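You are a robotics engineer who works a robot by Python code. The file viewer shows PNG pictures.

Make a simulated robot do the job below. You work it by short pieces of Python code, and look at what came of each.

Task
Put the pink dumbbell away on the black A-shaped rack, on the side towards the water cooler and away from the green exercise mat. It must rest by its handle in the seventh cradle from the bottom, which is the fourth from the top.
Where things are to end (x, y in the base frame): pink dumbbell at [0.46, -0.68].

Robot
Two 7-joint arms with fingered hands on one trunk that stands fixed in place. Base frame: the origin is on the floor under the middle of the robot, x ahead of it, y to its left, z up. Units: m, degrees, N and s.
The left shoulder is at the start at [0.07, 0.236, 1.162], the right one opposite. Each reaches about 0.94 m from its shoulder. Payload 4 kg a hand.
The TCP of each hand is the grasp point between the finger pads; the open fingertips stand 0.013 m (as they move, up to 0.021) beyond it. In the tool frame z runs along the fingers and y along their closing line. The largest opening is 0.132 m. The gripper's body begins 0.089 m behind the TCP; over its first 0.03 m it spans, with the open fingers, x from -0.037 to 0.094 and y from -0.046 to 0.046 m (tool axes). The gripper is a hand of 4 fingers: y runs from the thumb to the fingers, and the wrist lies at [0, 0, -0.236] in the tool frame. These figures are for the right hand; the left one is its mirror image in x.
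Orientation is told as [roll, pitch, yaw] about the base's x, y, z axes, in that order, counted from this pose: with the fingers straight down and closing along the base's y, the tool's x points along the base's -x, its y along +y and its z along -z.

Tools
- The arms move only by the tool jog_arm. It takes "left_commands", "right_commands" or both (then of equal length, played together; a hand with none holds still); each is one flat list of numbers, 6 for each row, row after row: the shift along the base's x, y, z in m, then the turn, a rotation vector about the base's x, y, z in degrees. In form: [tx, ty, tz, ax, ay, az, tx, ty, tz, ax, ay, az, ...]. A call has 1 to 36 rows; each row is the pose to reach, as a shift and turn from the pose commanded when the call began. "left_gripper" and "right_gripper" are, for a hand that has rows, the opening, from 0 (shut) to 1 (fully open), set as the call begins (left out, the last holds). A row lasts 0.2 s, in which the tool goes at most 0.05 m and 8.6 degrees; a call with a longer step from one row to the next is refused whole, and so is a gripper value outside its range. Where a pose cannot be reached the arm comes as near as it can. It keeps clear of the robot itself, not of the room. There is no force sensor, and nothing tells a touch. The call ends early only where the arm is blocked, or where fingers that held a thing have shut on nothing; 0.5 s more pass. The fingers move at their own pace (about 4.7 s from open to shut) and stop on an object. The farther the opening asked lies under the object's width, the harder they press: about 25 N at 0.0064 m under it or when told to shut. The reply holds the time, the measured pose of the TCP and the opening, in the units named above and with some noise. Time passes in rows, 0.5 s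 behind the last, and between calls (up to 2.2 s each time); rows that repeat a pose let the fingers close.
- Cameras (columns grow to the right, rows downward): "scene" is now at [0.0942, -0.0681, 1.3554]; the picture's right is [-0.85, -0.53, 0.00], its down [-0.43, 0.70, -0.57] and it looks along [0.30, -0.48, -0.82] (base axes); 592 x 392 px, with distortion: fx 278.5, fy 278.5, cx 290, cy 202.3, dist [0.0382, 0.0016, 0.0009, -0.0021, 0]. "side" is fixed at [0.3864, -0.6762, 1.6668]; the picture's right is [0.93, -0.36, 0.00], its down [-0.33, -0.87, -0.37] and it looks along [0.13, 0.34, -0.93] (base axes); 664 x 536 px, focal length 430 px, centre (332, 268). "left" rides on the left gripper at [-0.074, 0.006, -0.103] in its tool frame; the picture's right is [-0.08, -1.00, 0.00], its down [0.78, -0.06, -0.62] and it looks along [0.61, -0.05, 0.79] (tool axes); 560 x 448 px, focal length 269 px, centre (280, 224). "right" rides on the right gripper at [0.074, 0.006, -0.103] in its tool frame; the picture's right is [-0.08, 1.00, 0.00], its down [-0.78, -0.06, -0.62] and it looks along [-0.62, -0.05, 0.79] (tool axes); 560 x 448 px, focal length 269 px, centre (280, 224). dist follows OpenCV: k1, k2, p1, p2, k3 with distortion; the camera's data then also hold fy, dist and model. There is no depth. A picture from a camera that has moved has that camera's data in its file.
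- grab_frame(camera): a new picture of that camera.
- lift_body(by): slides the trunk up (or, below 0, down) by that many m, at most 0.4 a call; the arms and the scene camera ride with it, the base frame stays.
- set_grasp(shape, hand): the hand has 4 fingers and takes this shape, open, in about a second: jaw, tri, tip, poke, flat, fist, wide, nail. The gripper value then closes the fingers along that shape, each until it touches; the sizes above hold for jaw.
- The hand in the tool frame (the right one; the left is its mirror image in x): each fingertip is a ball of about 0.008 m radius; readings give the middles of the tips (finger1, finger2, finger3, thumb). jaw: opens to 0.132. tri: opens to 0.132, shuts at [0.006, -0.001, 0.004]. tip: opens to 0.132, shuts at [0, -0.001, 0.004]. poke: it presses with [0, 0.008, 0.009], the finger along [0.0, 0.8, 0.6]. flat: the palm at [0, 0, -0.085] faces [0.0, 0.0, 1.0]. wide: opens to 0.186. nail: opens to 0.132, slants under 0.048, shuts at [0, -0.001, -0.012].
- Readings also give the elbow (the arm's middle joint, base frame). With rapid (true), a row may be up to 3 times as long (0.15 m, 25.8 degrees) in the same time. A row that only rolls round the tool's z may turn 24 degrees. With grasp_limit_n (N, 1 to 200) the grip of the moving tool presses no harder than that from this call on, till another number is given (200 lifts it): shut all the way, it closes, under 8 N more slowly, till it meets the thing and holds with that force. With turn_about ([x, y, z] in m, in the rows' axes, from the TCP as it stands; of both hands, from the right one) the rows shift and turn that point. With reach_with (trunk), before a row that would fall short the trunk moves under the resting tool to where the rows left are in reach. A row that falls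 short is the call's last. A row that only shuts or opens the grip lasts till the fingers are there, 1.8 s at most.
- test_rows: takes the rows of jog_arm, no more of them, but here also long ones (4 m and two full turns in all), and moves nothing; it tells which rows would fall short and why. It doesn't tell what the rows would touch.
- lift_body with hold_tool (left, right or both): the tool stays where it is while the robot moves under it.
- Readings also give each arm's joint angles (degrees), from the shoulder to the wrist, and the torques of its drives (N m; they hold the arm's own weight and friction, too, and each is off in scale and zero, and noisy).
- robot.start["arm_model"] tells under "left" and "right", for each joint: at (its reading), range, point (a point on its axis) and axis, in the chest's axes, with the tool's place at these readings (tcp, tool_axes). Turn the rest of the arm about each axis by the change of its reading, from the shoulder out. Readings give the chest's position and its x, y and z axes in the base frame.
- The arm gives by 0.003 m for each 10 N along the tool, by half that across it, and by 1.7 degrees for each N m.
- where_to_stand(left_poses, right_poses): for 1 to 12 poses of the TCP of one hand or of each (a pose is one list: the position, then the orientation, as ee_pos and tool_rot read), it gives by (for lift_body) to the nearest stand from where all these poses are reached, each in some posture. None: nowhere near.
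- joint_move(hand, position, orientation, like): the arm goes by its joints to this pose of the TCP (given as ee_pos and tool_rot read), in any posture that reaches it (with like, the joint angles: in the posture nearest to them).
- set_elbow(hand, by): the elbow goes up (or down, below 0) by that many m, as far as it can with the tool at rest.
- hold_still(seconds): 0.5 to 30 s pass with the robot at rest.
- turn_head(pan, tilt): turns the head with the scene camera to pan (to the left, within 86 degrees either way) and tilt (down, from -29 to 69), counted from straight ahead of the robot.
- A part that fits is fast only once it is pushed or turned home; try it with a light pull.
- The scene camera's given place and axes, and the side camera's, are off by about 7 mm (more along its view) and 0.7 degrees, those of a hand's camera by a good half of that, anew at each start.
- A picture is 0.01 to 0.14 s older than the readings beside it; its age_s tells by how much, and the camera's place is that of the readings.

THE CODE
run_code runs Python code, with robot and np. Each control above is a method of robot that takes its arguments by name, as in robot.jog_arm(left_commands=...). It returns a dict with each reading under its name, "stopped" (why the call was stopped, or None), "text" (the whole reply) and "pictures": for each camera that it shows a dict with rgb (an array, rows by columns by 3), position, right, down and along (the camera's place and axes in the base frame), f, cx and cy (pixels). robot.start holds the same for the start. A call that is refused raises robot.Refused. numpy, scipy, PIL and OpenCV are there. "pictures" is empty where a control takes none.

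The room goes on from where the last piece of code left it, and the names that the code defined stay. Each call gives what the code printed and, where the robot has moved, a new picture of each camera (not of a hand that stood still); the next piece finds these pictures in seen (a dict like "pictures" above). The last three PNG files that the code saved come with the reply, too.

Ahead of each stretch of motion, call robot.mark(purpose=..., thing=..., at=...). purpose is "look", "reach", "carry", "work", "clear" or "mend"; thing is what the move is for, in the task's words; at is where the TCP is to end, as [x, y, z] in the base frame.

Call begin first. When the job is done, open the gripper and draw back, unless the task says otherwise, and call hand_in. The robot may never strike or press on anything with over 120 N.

Request:
begin()

```text
The code runs in /workdir/runs/start0.
clock: 0.0
left_ee_pos: [0.5552, -0.081, 1.1001]
left_tool_rot: [0.2, 0.1, 0.0]
left_gripper_width: 0.1319
left_shape: jaw
left_fingertips: [[-0.0229, 0.0737, 0.0052], [0.0001, 0.0742, 0.0054], [0.0227, 0.0742, 0.0051], [0.0004, -0.0765, 0.0045]]
left_joint angles: [136.5, -15.4, -126.6, 60.2, -71.8, 62.5, -109.4]
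left_joint torques: [20.29, 8.47, 4.55, -3.21, 0.12, 0.04, -0.38]
left_elbow: [0.3111, 0.1191, 1.3886]
right_ee_pos: [0.3711, -0.4457, 1.0182]
right_tool_rot: [0.0, 0.1, 0.0]
right_gripper_width: 0.1323
right_shape: jaw
right_fingertips: [[0.0231, 0.074, 0.0046], [-0.0008, 0.0742, 0.0047], [-0.0234, 0.0736, 0.005], [0.0004, -0.0747, 0.0037]]
right_joint angles: [2.5, 119.5, 9.1, 122.0, -82.8, 30.7, 35.7]
right_joint torques: [8.59, 12.37, 8.54, -4.72, 0.26, 0.22, 0.01]
right_elbow: [0.0948, -0.5349, 1.3374]
trunk travel left (down, up): [-0.642, 0.298]
chest position: [0.0031, -0.0018, 1.1611]
chest axes: [[1.0, 0.0, -0.0028], [0.0, 1.0, 0.0022], [0.0028, -0.0022, 1.0]]
head pan, tilt: [-58.2, 55.1]
at 0 s; pictures: scene, right, left, side
```

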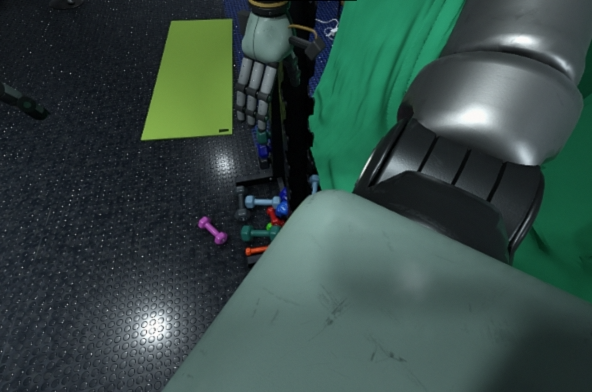

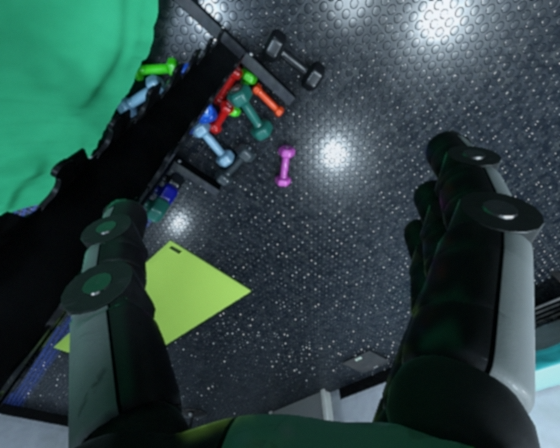

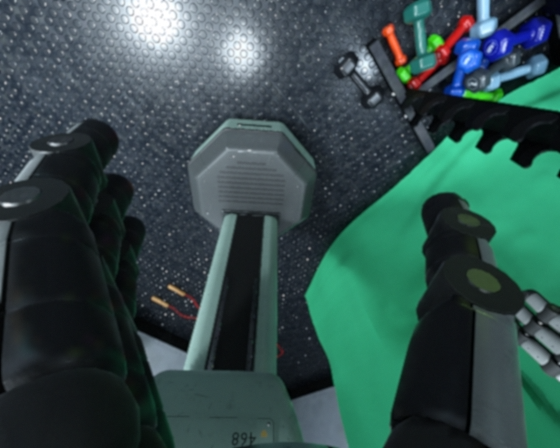

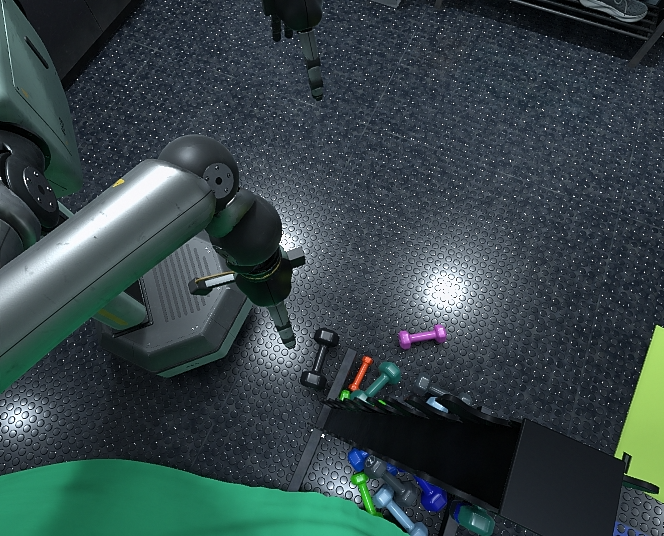

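```python
import numpy as np, cv2
from PIL import Image
P=robot.start['pictures']
for k,v in P.items():
    print(k,{a:b for a,b in v.items() if a!='rgb'})
print(robot.start['arm_model'])
def up(img,fn,s=2,box=None,gam=1.0):
    a=img
    if box: a=a[box[1]:box[3],box[0]:box[2]]
    a=(255*(a/255.)**gam).astype(np.uint8)
    Image.fromarray(cv2.resize(a,None,fx=s,fy=s,interpolation=cv2.INTER_CUBIC)).save(fn)
up(P['side']['rgb'],'a.png',3,(280,290,664,536),0.55)
up(P['scene']['rgb'],'b.png',4,(170,0,370,290),0.55)
up(P['right']['rgb'],'c.png',2.5,None,0.55)
```

```text
scene {'position': array([ 0.0942, -0.0681,  1.3554]), 'right': array([-0.8502, -0.5265,  0.0012]), 'down': array([-0.4335,  0.6987, -0.5692]), 'along': array([ 0.2988, -0.4844, -0.8222]), 'f': 278.5, 'cx': 290.0, 'cy': 202.3, 'fy': 278.5, 'dist': array([ 0.0382,  0.0016,  0.0009, -0.0021,  0.    ]), 'model': 'radial', 'age_s': 0.092}
right {'position': array([ 0.2976, -0.439 ,  1.1223]), 'right': array([0.0785, 0.9969, 0.0017]), 'down': array([ 0.7844, -0.0629,  0.617 ]), 'along': array([ 0.6152, -0.0471, -0.7869]), 'f': 268.6, 'cx': 280.0, 'cy': 224.0, 'age_s': 0.098}
left {'position': array([ 0.6293, -0.0745,  1.2057]), 'right': array([ 0.0771, -0.997 , -0.0016]), 'down': array([-0.7836, -0.0616,  0.6182]), 'along': array([-0.6165, -0.0464, -0.786 ]), 'f': 268.6, 'cx': 280.0, 'cy': 224.0, 'age_s': 0.088}
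side {'position': array([ 0.3864, -0.6762,  1.6668]), 'right': array([ 0.9332, -0.3594,  0.    ]), 'down': array([-0.3344, -0.8685, -0.3659]), 'along': array([ 0.1315,  0.3415, -0.9306]), 'f': 429.5, 'cx': 332.0, 'cy': 268.0, 'age_s': 0.095}
{'left': {'at': [136.49, -15.38, -126.59, 60.22, -71.79, 62.53, -109.44], 'range': [[-66.0, 170.0], [-23.0, 147.0], [-147.0, 147.0], [2.0, 144.0], [-84.0, 84.0], [-115.0, 115.0], [-172.0, 172.0]], 'point': [[0.0667, 0.1648, 0.0001], [0.0667, 0.2381, -0.0001], [0.1357, 0.2106, 0.0731], [0.3056, 0.1222, 0.226], [0.4812, -0.0982, 0.2148], [0.547, -0.0751, 0.1788], [0.5472, -0.0753, 0.1238]], 'axis': [[0.0, -1.0, 0.0022], [-0.7272, 0.0015, 0.6864], [-0.6618, 0.2637, -0.7017], [0.6924, 0.5738, -0.4374], [-0.4317, -0.1563, -0.8884], [-0.3328, 0.943, -0.0042], [-0.0037, 0.0031, 1.0]], 'slides': [False, False, False, False, False, False, False], 'tcp': [0.5478, -0.0759, -0.0575], 'tool_axes': [[-1.0, 0.0, -0.0037], [0.0, 1.0, -0.0031], [0.0037, -0.0031, -1.0]]}, 'right': {'at': [2.51, 119.46, 9.06, 121.95, -82.79, 30.69, 35.69], 'range': [[-66.0, 170.0], [-23.0, 147.0], [-147.0, 147.0], [2.0, 144.0], [-84.0, 84.0], [-115.0, 115.0], [-172.0, 172.0]], 'point': [[0.0667, -0.1597, 0.0008], [0.0667, -0.2329, 0.001], [0.0643, -0.3236, 0.0524], [0.0895, -0.5326, 0.1781], [0.3416, -0.407, 0.1645], [0.3652, -0.4398, 0.0973], [0.3655, -0.44, 0.0423]], 'axis': [[0.0, -1.0, 0.0022], [-0.9989, -0.0001, -0.0466], [-0.0229, -0.8696, 0.4932], [-0.1974, 0.4876, 0.8505], [0.4992, -0.6966, 0.5152], [0.8122, 0.5833, 0.0016], [0.0046, -0.0036, -1.0]], 'slides': [False, False, False, False, False, False, False], 'tcp': [0.3663, -0.4406, -0.1391], 'tool_axes': [[-1.0, 0.0002, -0.0046], [0.0002, 1.0, -0.0036], [0.0046, -0.0036, -1.0]]}}
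at 0 s; pictures: a.png, b.png, c.png
```

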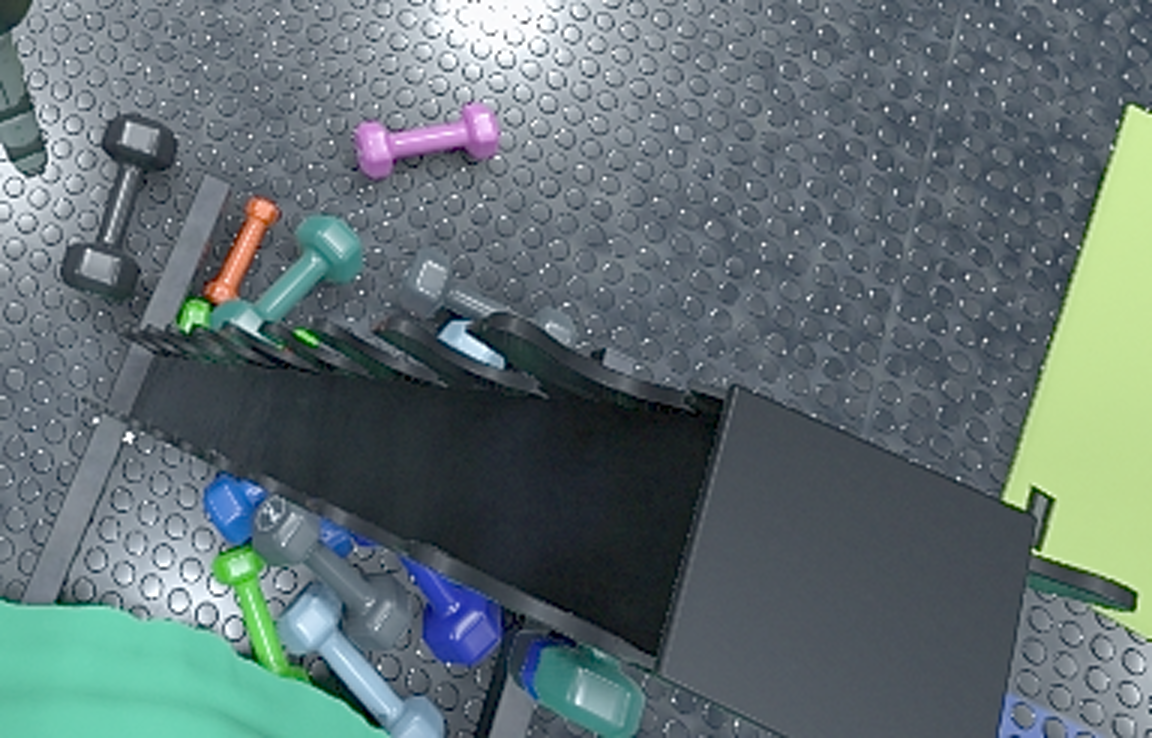

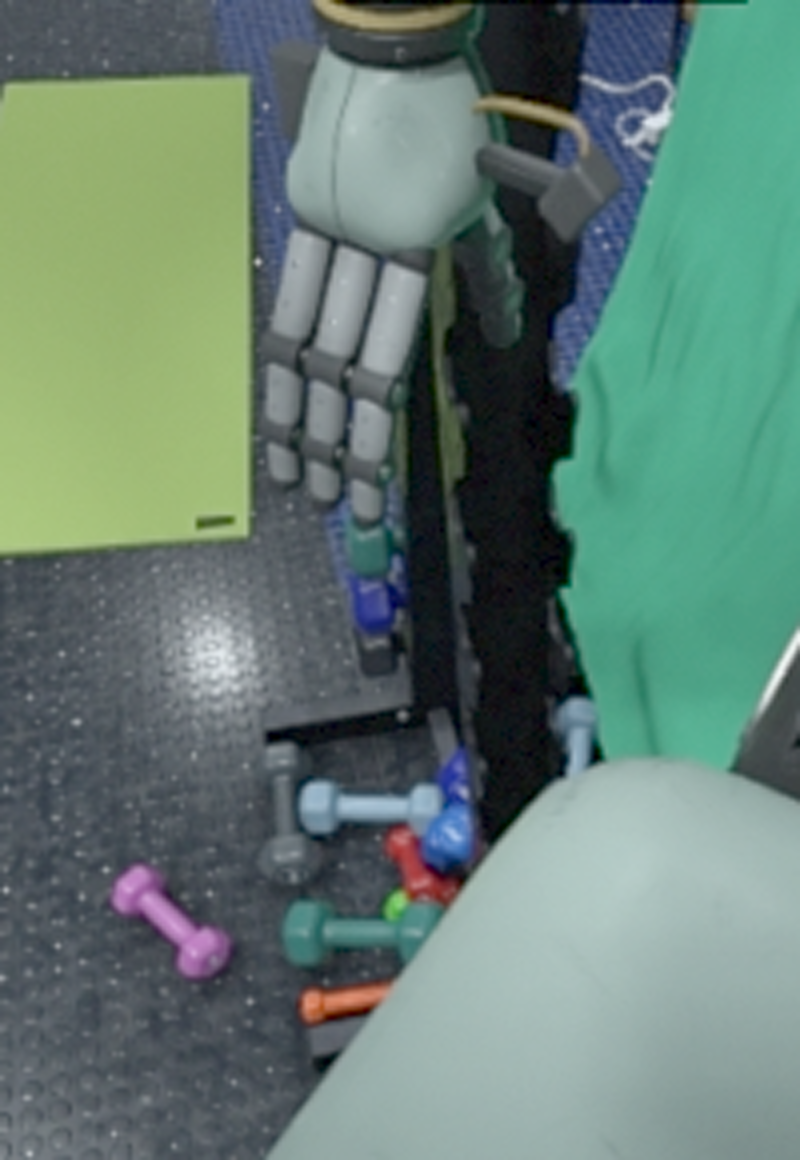

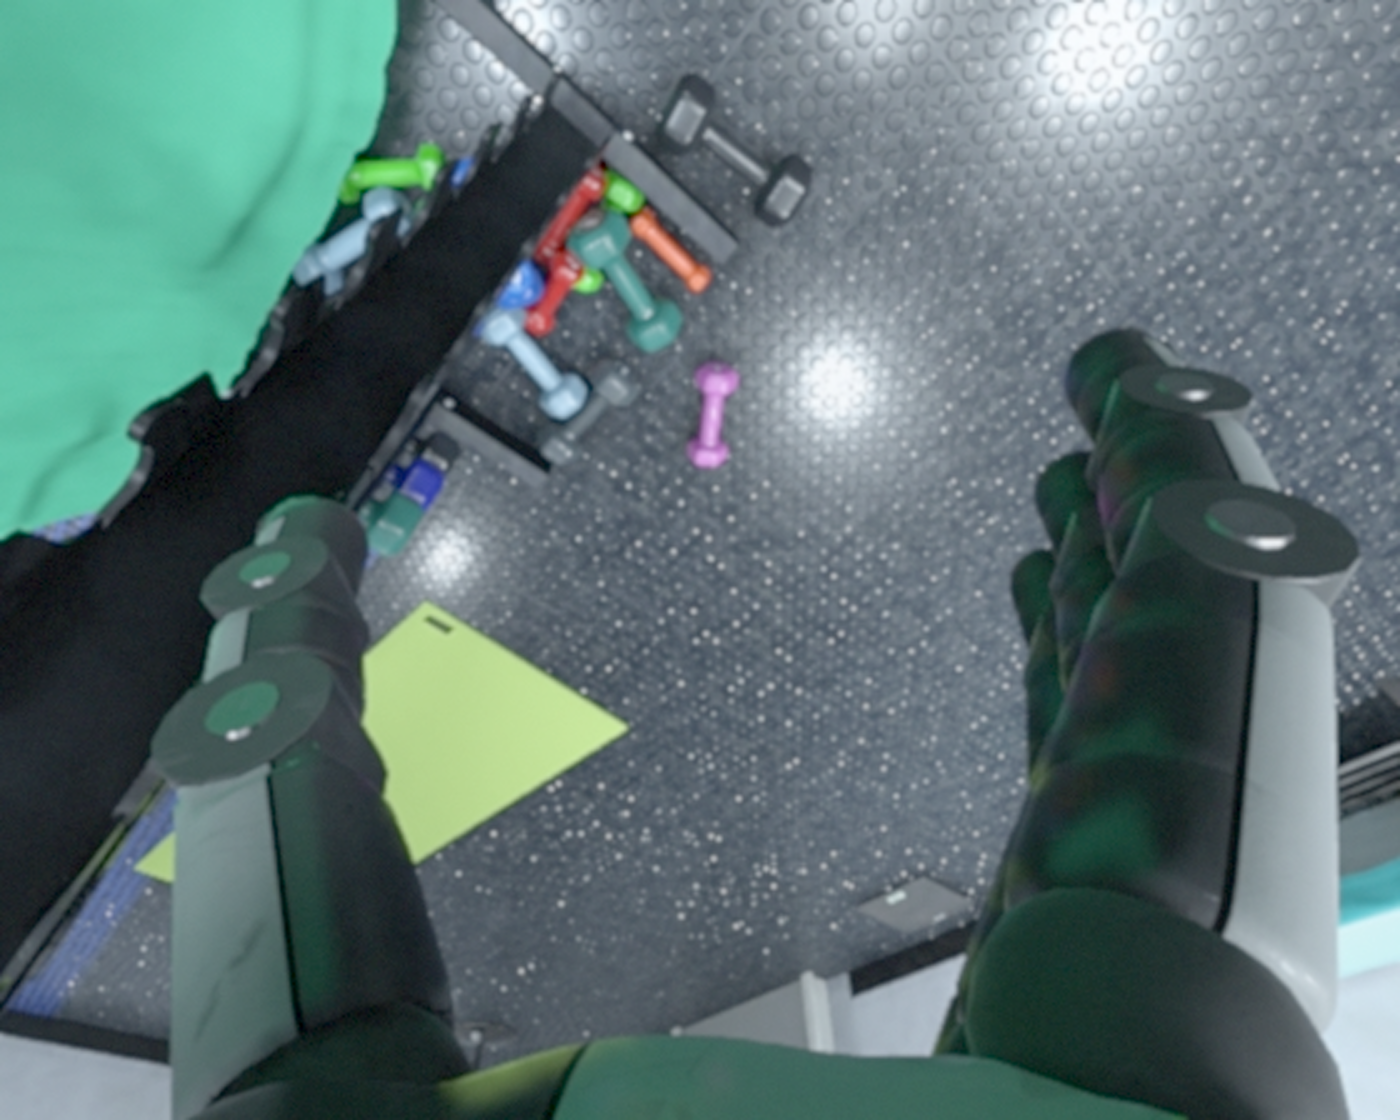

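```python
def ray(c,u,v):
    if 'dist' in c:
        K=np.array([[c['f'],0,c['cx']],[0,c.get('fy',c['f']),c['cy']],[0,0,1]])
        x,y=cv2.undistortPoints(np.array([[[u,v]]],float),K,np.array(c['dist']))[0,0]
    else:
        x=(u-c['cx'])/c['f'];y=(v-c['cy'])/c['f']
    d=np.array(c['along'])+x*np.array(c['right'])+y*np.array(c['down'])
    return np.array(c['position']),d/np.linalg.norm(d)
def onz(c,u,v,z):
    o,d=ray(c,u,v);return o+d*(z-o[2])/d[2]
def onplane(c,u,v,p,n):
    o,d=ray(c,u,v);return o+d*((np.array(p)-o)@n)/(d@n)
def tri(*obs):
    A=np.zeros((3,3));b=np.zeros(3);R=[]
    for c,u,v in obs:
        o,d=ray(c,u,v);M=np.eye(3)-np.outer(d,d);A+=M;b+=M@o;R.append((o,M))
    p=np.linalg.solve(A,b)
    return p,[round(float(np.linalg.norm(M@(p-o))),4) for o,M in R]
def proj(c,p):
    p=np.atleast_2d(np.array(p,float))-c['position']
    q=np.stack([p@c['right'],p@c['down'],p@c['along']],1)
    K=np.array([[c['f'],0,c['cx']],[0,c.get('fy',c['f']),c['cy']],[0,0,1]])
    r,_=cv2.projectPoints(q,np.zeros(3),np.zeros(3),K,np.array(c.get('dist',np.zeros(5)),float))
    return r[:,0].squeeze()
np.set_printoptions(precision=4,suppress=True)
S,C,Rr,L=P['side'],P['scene'],P['right'],P['left']
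def sa(x,y): return (S,280+(x+.5)/3-.5,290+(y+.5)/3-.5)
def sb(x,y): return (C,170+(x+.5)/4-.5,(y+.5)/4-.5)
def sc(x,y): return (Rr,(x+.5)/2.5-.5,(y+.5)/2.5-.5)
print(tri(sa(373,148),sb(203,950),sc(717,381)))
print(tri(sa(480,130),sb(138,890),sc(708,452)))
print('foot end',onz(*sa(215,180),0.03),onz(*sc(727,250),0.03))
print('leg base',onz(*sa(155,352),0.03),onz(*sc(603,150),0.03))
print('leg base',onz(*sa(130,415),0.03),onz(*sc(548,103),0.03))
for z in (1.0,1.1,1.2,1.3,1.4):
    print(z,[onz(*sa(*q),z) for q in [(735,385),(660,672),(1035,517)]])
up(L['rgb'],'a.png',5,(330,0,560,200),0.45)
up(S['rgb'],'b.png',6,(310,370,540,520),0.45)
up(Rr['rgb'],'c.png',4,(0,0,280,330),0.4)
```

```text
(array([ 0.7591, -0.4514,  0.055 ]), [0.0056, 0.0046, 0.0072])
(array([ 0.898 , -0.4778,  0.0447]), [0.0062, 0.0058, 0.0088])
foot end [ 0.5663 -0.4141  0.03  ] [ 0.5576 -0.4176  0.03  ]
leg base [ 0.4205 -0.581   0.03  ] [ 0.4139 -0.5832  0.03  ]
leg base [ 0.367  -0.6371  0.03  ] [ 0.3542 -0.6479  0.03  ]
1.0 [array([ 0.6594, -0.7537,  1.    ]), array([ 0.5645, -0.8491,  1.    ]), array([ 0.7614, -0.8561,  1.    ])]
1.1 [array([ 0.6185, -0.7421,  1.1   ]), array([ 0.5378, -0.8232,  1.1   ]), array([ 0.7052, -0.8291,  1.1   ])]
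1.2 [array([ 0.5775, -0.7305,  1.2   ]), array([ 0.5111, -0.7972,  1.2   ]), array([ 0.6489, -0.8022,  1.2   ])]
1.3 [array([ 0.5366, -0.7188,  1.3   ]), array([ 0.4844, -0.7713,  1.3   ]), array([ 0.5927, -0.7752,  1.3   ])]
1.4 [array([ 0.4956, -0.7072,  1.4   ]), array([ 0.4577, -0.7454,  1.4   ]), array([ 0.5365, -0.7482,  1.4   ])]
at 0 s; pictures: a.png, b.png, c.png
```

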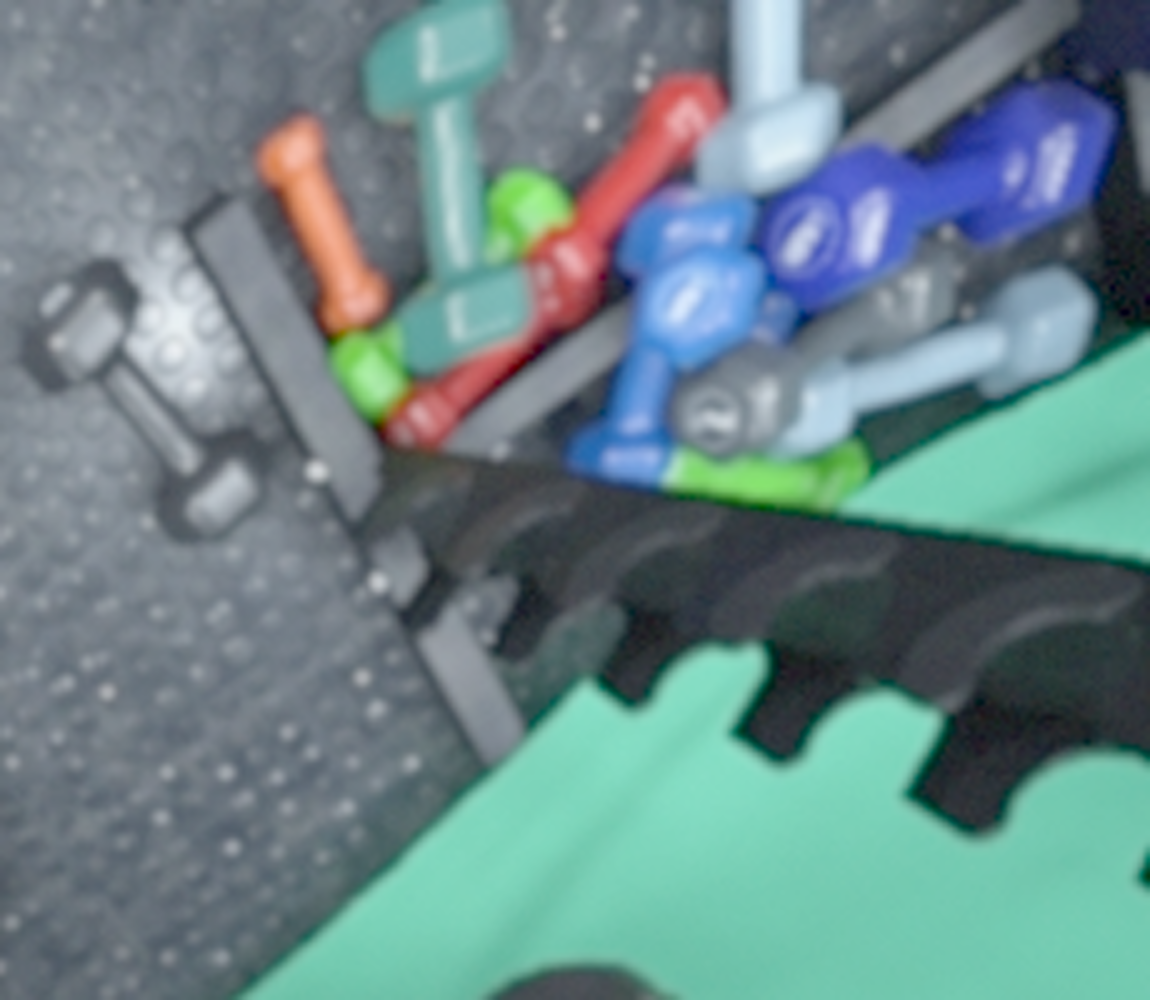

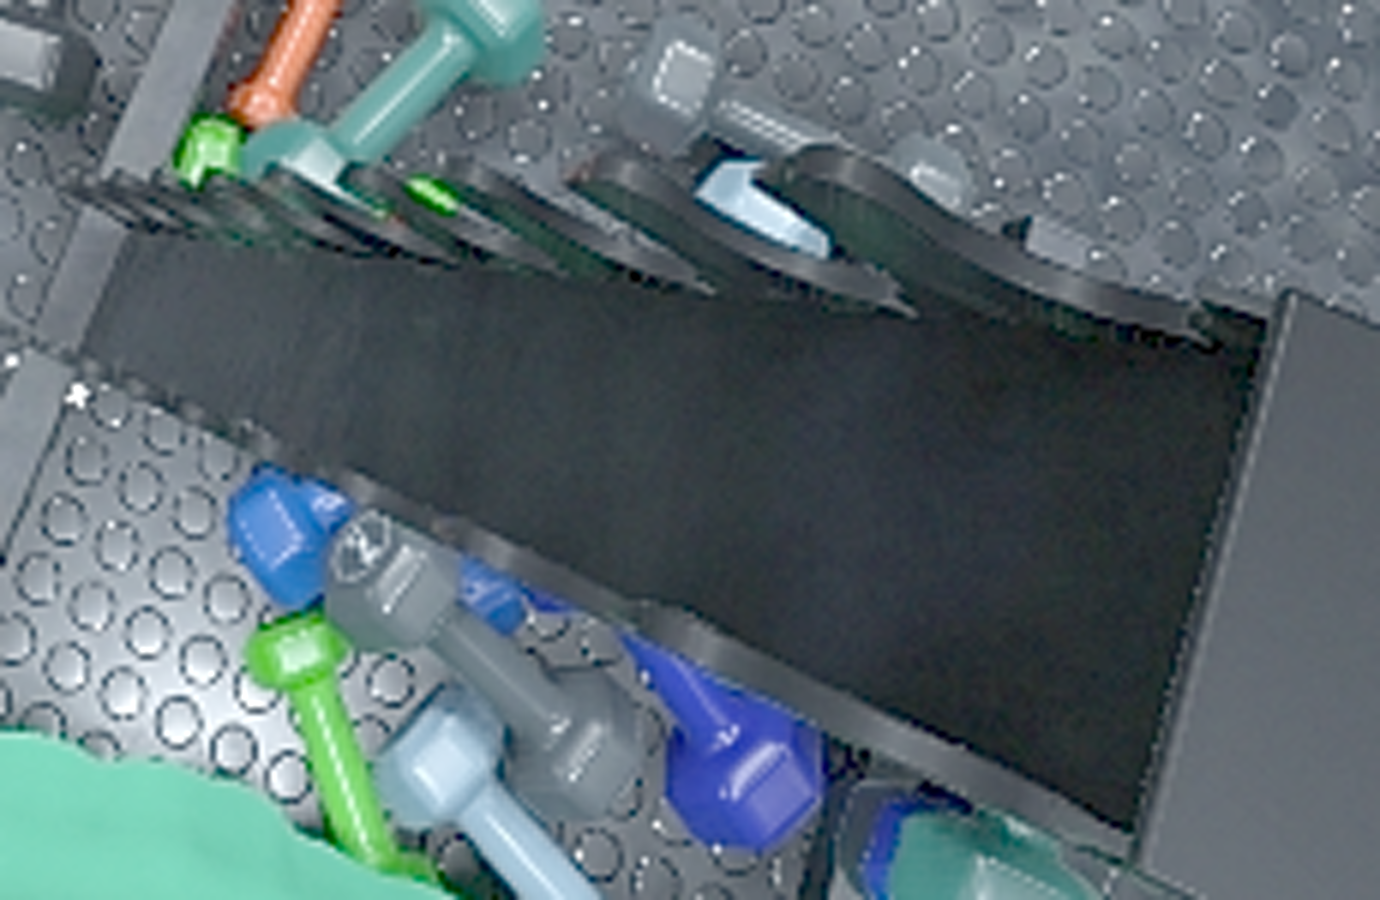

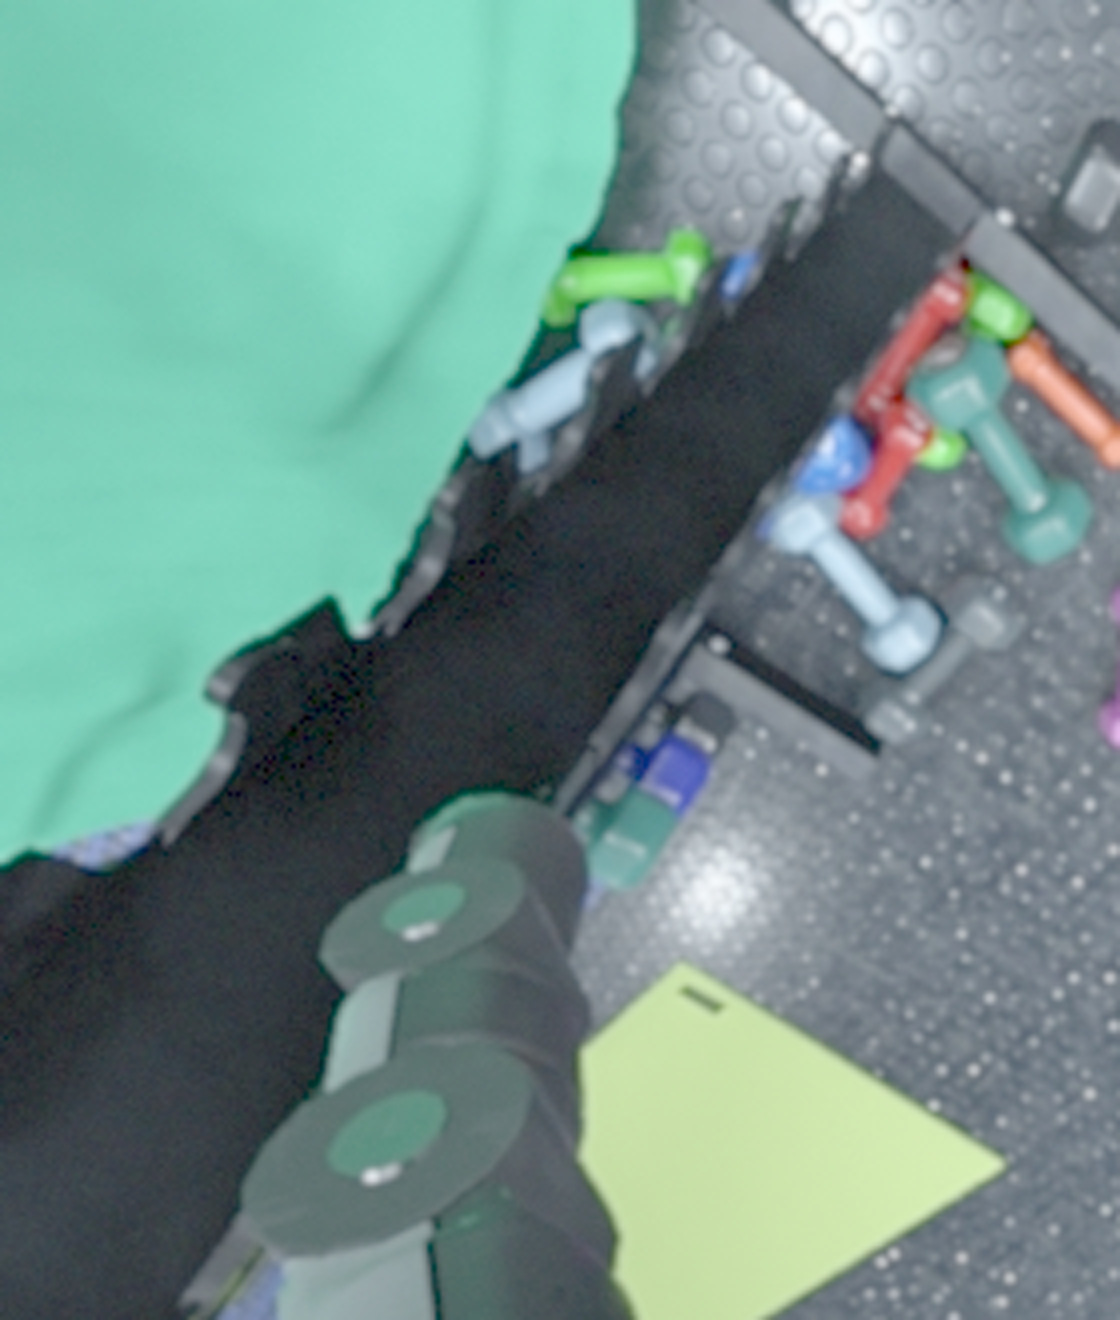

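```python
def avg(cam,n=8):
    ims=[];cs=[]
    for i in range(n):
        c=robot.grab_frame(camera=cam)['pictures'][cam];ims.append(c['rgb'].astype(float));cs.append(c)
    c=dict(cs[-1]);c['rgb']=np.mean(ims,0)
    for k in('position','right','down','along'): c[k]=np.mean([q[k] for q in cs],0)
    return c
S0,C0,R0,L0=[avg(k,10) for k in('side','scene','right','left')]
for c in (S0,C0,R0,L0): print(c['position'],c['along'])
def upd(img,fn,s,box,hi=60,gam=0.7):
    a=img[box[1]:box[3],box[0]:box[2]].astype(np.float32)
    a=cv2.resize(a,None,fx=s,fy=s,interpolation=cv2.INTER_CUBIC)
    a=(255*np.clip(a/hi,0,1)**gam).astype(np.uint8)
    if fn: Image.fromarray(a).save(fn)
    return a
upd(S0['rgb'],'a.png',6,(310,370,540,520))
upd(L0['rgb'],'b.png',8,(380,70,560,190))
upd(S0['rgb'],'c.png',16,(388,312,458,362),255,0.7)
import inspect
print([m for m in dir(robot) if not m.startswith('_')])
```

```text
[ 0.3864 -0.6762  1.6668] [ 0.1315  0.3415 -0.9306]
[ 0.0942 -0.0681  1.3554] [ 0.2988 -0.4844 -0.8222]
[ 0.2976 -0.439   1.1223] [ 0.6152 -0.0471 -0.7869]
[ 0.6293 -0.0745  1.2057] [-0.6165 -0.0464 -0.786 ]
['Refused', 'start']
at 0 s; pictures: a.png, b.png, c.png
```

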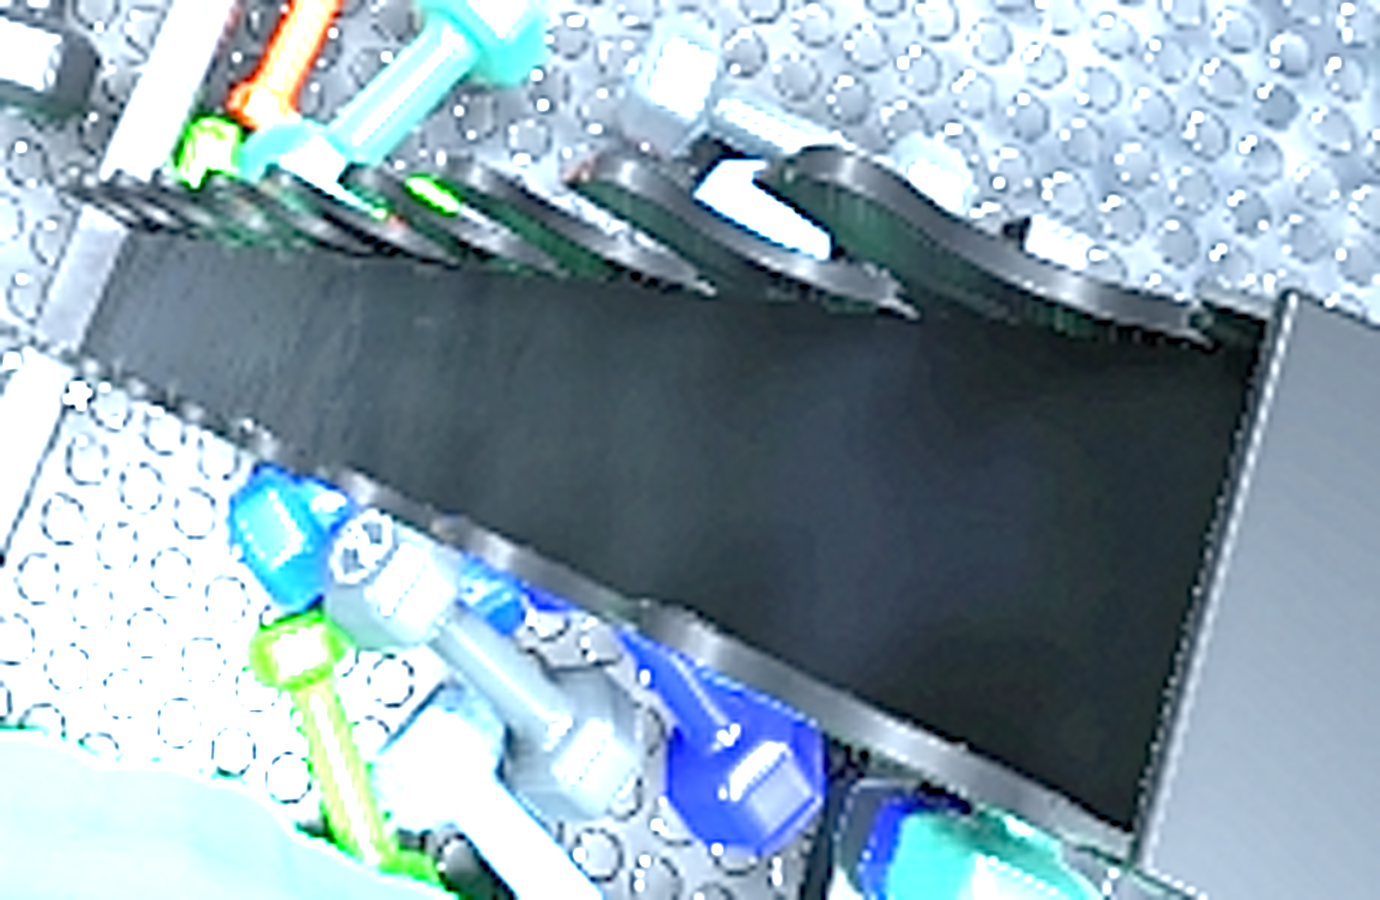

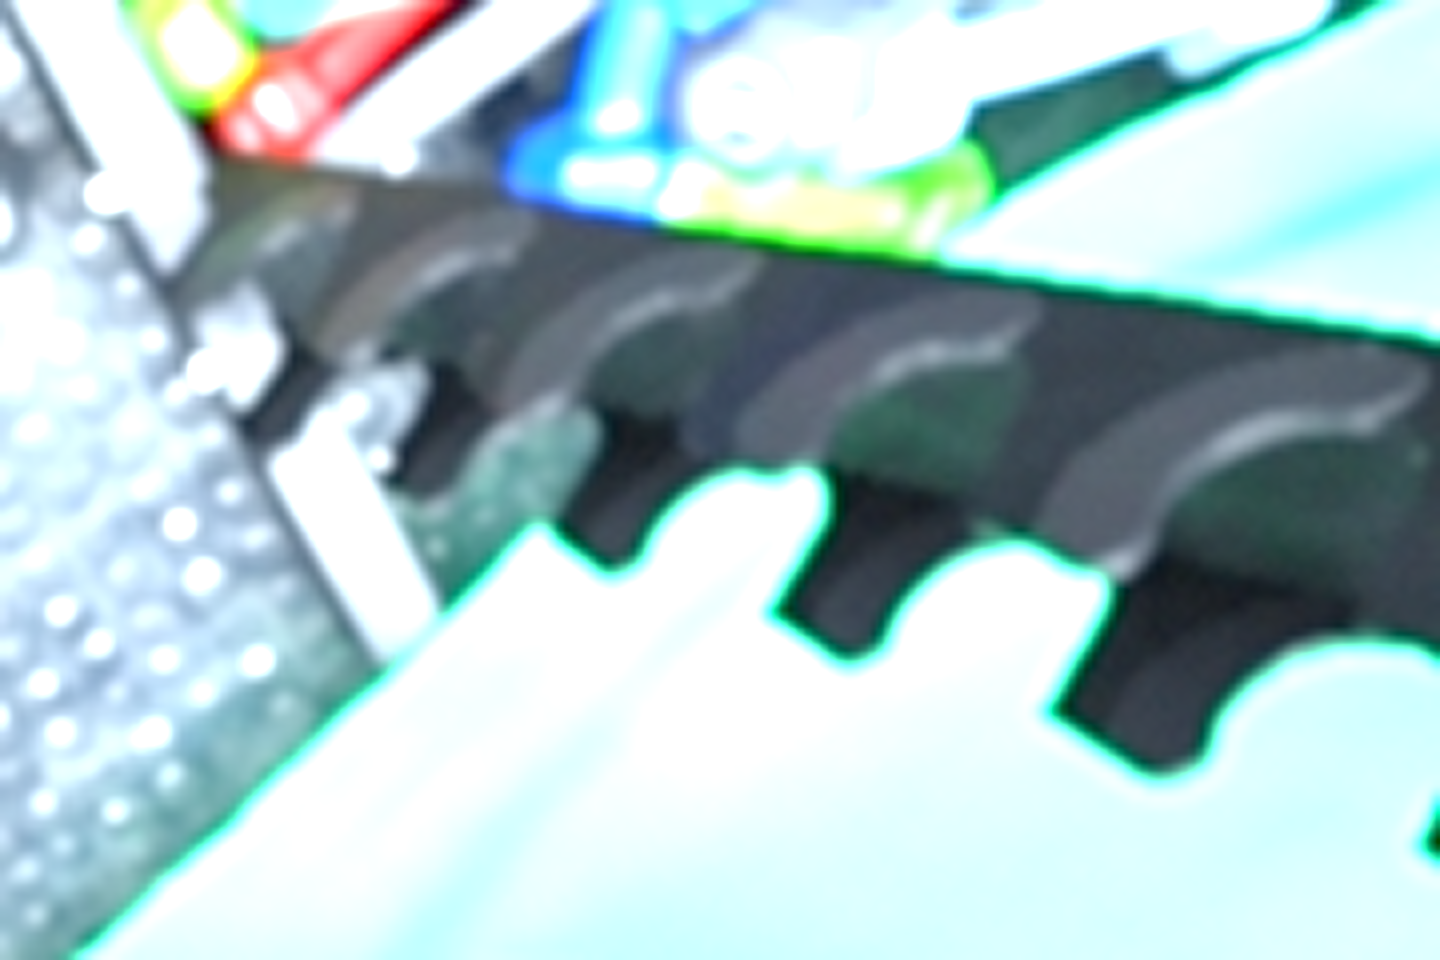

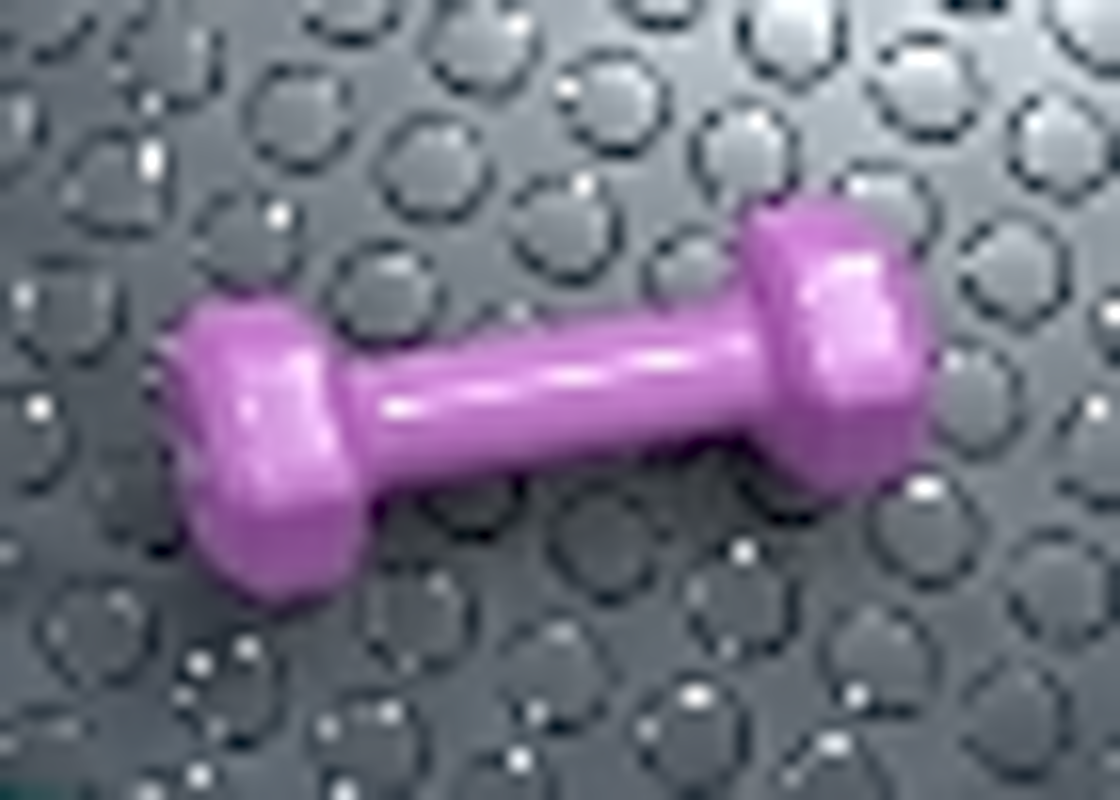

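```python
def la(x,y): return (L0,330+(x+.5)/5-.5,(y+.5)/5-.5)
def r4(x,y): return (R0,(x+.5)/4-.5,(y+.5)/4-.5)
def s6(x,y): return (S0,310+(x+.5)/6-.5,370+(y+.5)/6-.5)
def l8(x,y): return (L0,380+(x+.5)/8-.5,70+(y+.5)/8-.5)
print('foot corner', tri(sa(205,174),sc(738,243),la(190,235)), tri(sa(229,185),sc(718,265),la(240,198)))
print('orange', tri(sa(262,211),sc(697,277),la(293,155)))
print('teal', tri(sa(329,248),sc(653,325),la(437,55)))
print('black', tri(sa(140,143),sc(784,190),la(80,325)),tri(sa(100,268),sc(686,115),la(210,487)))
for q in [(205,174),(25,600),(229,185),(58,602)]: print(onz(*sa(*q),0.035))
for q in [(735,385),(660,672),(1035,517),(998,730)]: print(onz(*sa(*q),1.25))
print('cap',tri(s6(1290,292),sc(0,1005)))
print('tips',tri(l8(1045,710),r4(480,460)),tri(l8(1425,840),r4(330,598)),tri(l8(1425,840),r4(480,460)),tri(l8(1045,710),r4(595,365)))
```

```text
foot corner (array([ 0.5554, -0.4013,  0.0195]), [0.003, 0.0039, 0.0018]) (array([ 0.5799, -0.4296,  0.0304]), [0.0032, 0.0036, 0.0015])
orange (array([ 0.6074, -0.4684, -0.0037]), [0.0041, 0.0053, 0.0026])
teal (array([ 0.6693, -0.5444,  0.015 ]), [0.0019, 0.0028, 0.0027])
black (array([ 0.4912, -0.3327,  0.0175]), [0.0039, 0.0061, 0.0031]) (array([ 0.388 , -0.4643,  0.0246]), [0.0046, 0.0053, 0.0015])
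[ 0.5568 -0.4032  0.035 ]
[ 0.1872 -0.7781  0.035 ]
[ 0.5799 -0.4271  0.035 ]
[ 0.2213 -0.7934  0.035 ]
[ 0.557  -0.7247  1.25  ]
[ 0.4978 -0.7843  1.25  ]
[ 0.6208 -0.7887  1.25  ]
[ 0.579  -0.8308  1.25  ]
cap (array([ 0.6341, -0.7665,  1.0125]), [0.0236, 0.0236])
tips (array([ 0.4022, -0.7107,  0.5881]), [0.043, 0.043]) (array([ 0.4179, -0.7132,  0.7158]), [0.041, 0.041]) (array([ 0.4016, -0.6986,  0.6807]), [0.0027, 0.0027]) (array([ 0.3878, -0.6889,  0.5644]), [0.0085, 0.0085])
at 0 s; pictures: none, as the robot has not moved
```

```python
th=np.radians(45.4)
E=np.array([np.cos(th),np.sin(th),0]);D=np.array([np.sin(th),-np.cos(th),0]);Z=np.array([0,0,1.])
O=np.array([0.46,-0.68,0])
def rk(p): p=np.array(p)-O;return np.array([p@D,p@E,p@Z]).T
def W(d,e,z): return O+d*D+e*E+z*Z
for p in ([0.5568,-0.4032,0.035],[0.1872,-0.7781,0.035],[0.557,-0.7247,1.25],[0.4978,-0.7843,1.25],[0.4205,-0.581,0.03],[0.367,-0.6371,0.03],[0.4016,-0.6986,0.6807],S0['position'],R0['position'],C0['position'],L0['position']): print(rk(p))
def rect(c,e,dr=(-0.2,0.2),zr=(0,1.35),ppm=1000,hi=90,gam=0.7,grid=0.05):
    ds=np.arange(dr[0],dr[1],1/ppm);zs=np.arange(zr[1],zr[0],-1/ppm)
    dd,zz=np.meshgrid(ds,zs)
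    pts=O+dd[...,None]*D+e*E+zz[...,None]*Z
    uv=proj(c,pts.reshape(-1,3)).reshape(dd.shape+(2,)).astype(np.float32)
    uv[((pts-c['position'])@c['along'])<0.02]=-100
    a=cv2.remap(c['rgb'].astype(np.float32),uv[...,0],uv[...,1],cv2.INTER_CUBIC)
    a=np.ascontiguousarray((255*np.clip(a/hi,0,1)**gam).astype(np.uint8))
    for z in np.arange(np.ceil(zr[0]/grid)*grid,zr[1],grid):
        y=int(round((zr[1]-z)*ppm));cv2.putText(a,'%.2f'%z,(0,y),0,0.4,(255,0,0),1)
        for d in np.arange(np.ceil(dr[0]/grid)*grid,dr[1],grid):
            x=int(round((d-dr[0])*ppm));cv2.circle(a,(x,y),2 if abs(d)<1e-6 else 1,(255,0,0),-1)
    return a
Image.fromarray(np.hstack([rect(L0,0.04),rect(L0,-0.045),rect(S0,0.035),rect(R0,-0.045)])).save('a.png')
```

```text
[-0.1254  0.2651  0.035 ]
[-0.1254 -0.2614  0.035 ]
[0.1005 0.0363 1.25  ]
[ 0.1001 -0.0477  1.25  ]
[-0.0976  0.0428  0.03  ]
[-0.0963 -0.0348  0.03  ]
[-0.0285 -0.0542  0.6807]
[-0.0551 -0.049   1.6668]
[-0.2849  0.0576  1.1223]
[-0.6901  0.1788  1.3554]
[-0.3046  0.55    1.2057]
at 0 s; pictures: a.png
```

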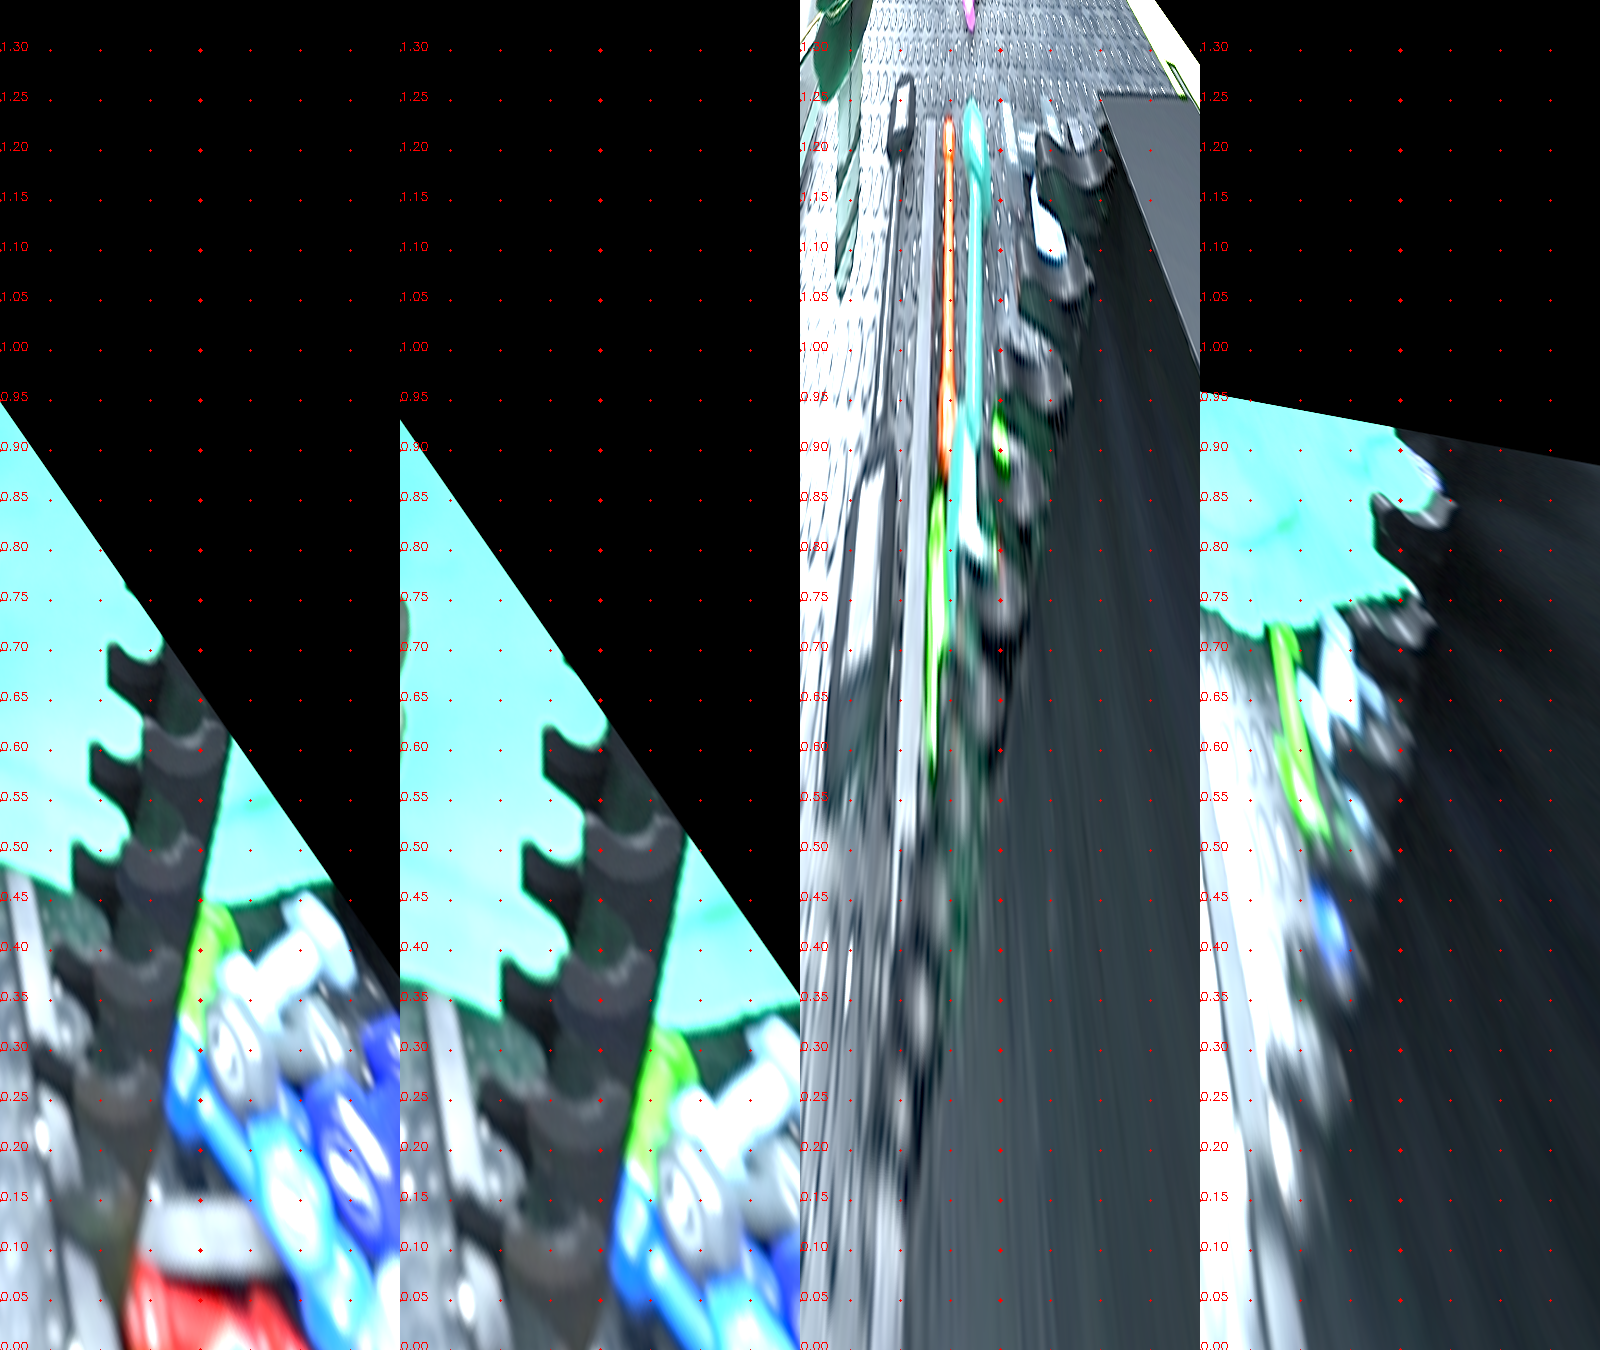

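```python
from scipy.spatial.transform import Rotation as Rot
R0m=np.diag([-1.,1,-1])
def rpy2R(r): return Rot.from_euler('xyz',r,degrees=True).as_matrix()@R0m
def R2rpy(R): return Rot.from_matrix(R@R0m.T).as_euler('xyz',degrees=True)
def s16(x,y): return (S0,388+(x+.5)/16-.5,312+(y+.5)/16-.5)
for z in(0.032,):
    for a,b in ((s16(265,448),s16(835,342)),(sb(203,950),sb(138,890)),(sc(717,381),sc(708,452))):
        pa,pb=onz(*a,z),onz(*b,z);print(pa,pb,(pa+pb)/2,np.linalg.norm(pa-pb),np.degrees(np.arctan2(*(pb-pa)[1::-1])))
for pos in ([0.835,-0.463,0.035],[0.80,-0.456,0.035],[0.765,-0.45,0.035]):
  for pitch in (0,-15,-25,-35,-45,-55,-65):
    r=robot.where_to_stand(right_poses=[pos+[0,pitch,-11]])
    print(pos,pitch,r['text'][:200])
```

```text
[ 0.7697 -0.4511  0.032 ] [ 0.9087 -0.477   0.032 ] [ 0.8392 -0.4641  0.032 ] 0.14149445516358725 -10.559124539083312
[ 0.7703 -0.4628  0.032 ] [ 0.9052 -0.4877  0.032 ] [ 0.8377 -0.4753  0.032 ] 0.13721950643205055 -10.448789076602898
[ 0.7639 -0.446   0.032 ] [ 0.8988 -0.4712  0.032 ] [ 0.8313 -0.4586  0.032 ] 0.13728182119000873 -10.543878422482946
[0.835, -0.463, 0.035] 0 by: None
[0.835, -0.463, 0.035] -15 by: None
[0.835, -0.463, 0.035] -25 by: None
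[0.835, -0.463, 0.035] -35 by: None
[0.835, -0.463, 0.035] -45 by: None
[0.835, -0.463, 0.035] -55 by: None
[0.835, -0.463, 0.035] -65 by: None
[0.8, -0.456, 0.035] 0 by: None
[0.8, -0.456, 0.035] -15 by: None
[0.8, -0.456, 0.035] -25 by: None
[0.8, -0.456, 0.035] -35 by: None
[0.8, -0.456, 0.035] -45 by: None
[0.8, -0.456, 0.035] -55 by: None
[0.8, -0.456, 0.035] -65 by: None
[0.765, -0.45, 0.035] 0 by: None
[0.765, -0.45, 0.035] -15 by: None
[0.765, -0.45, 0.035] -25 by: None
[0.765, -0.45, 0.035] -35 by: None
[0.765, -0.45, 0.035] -45 by: -0.6
[0.765, -0.45, 0.035] -55 by: -0.6
[0.765, -0.45, 0.035] -65 by: -0.6
at 0 s; pictures: scene, side
```

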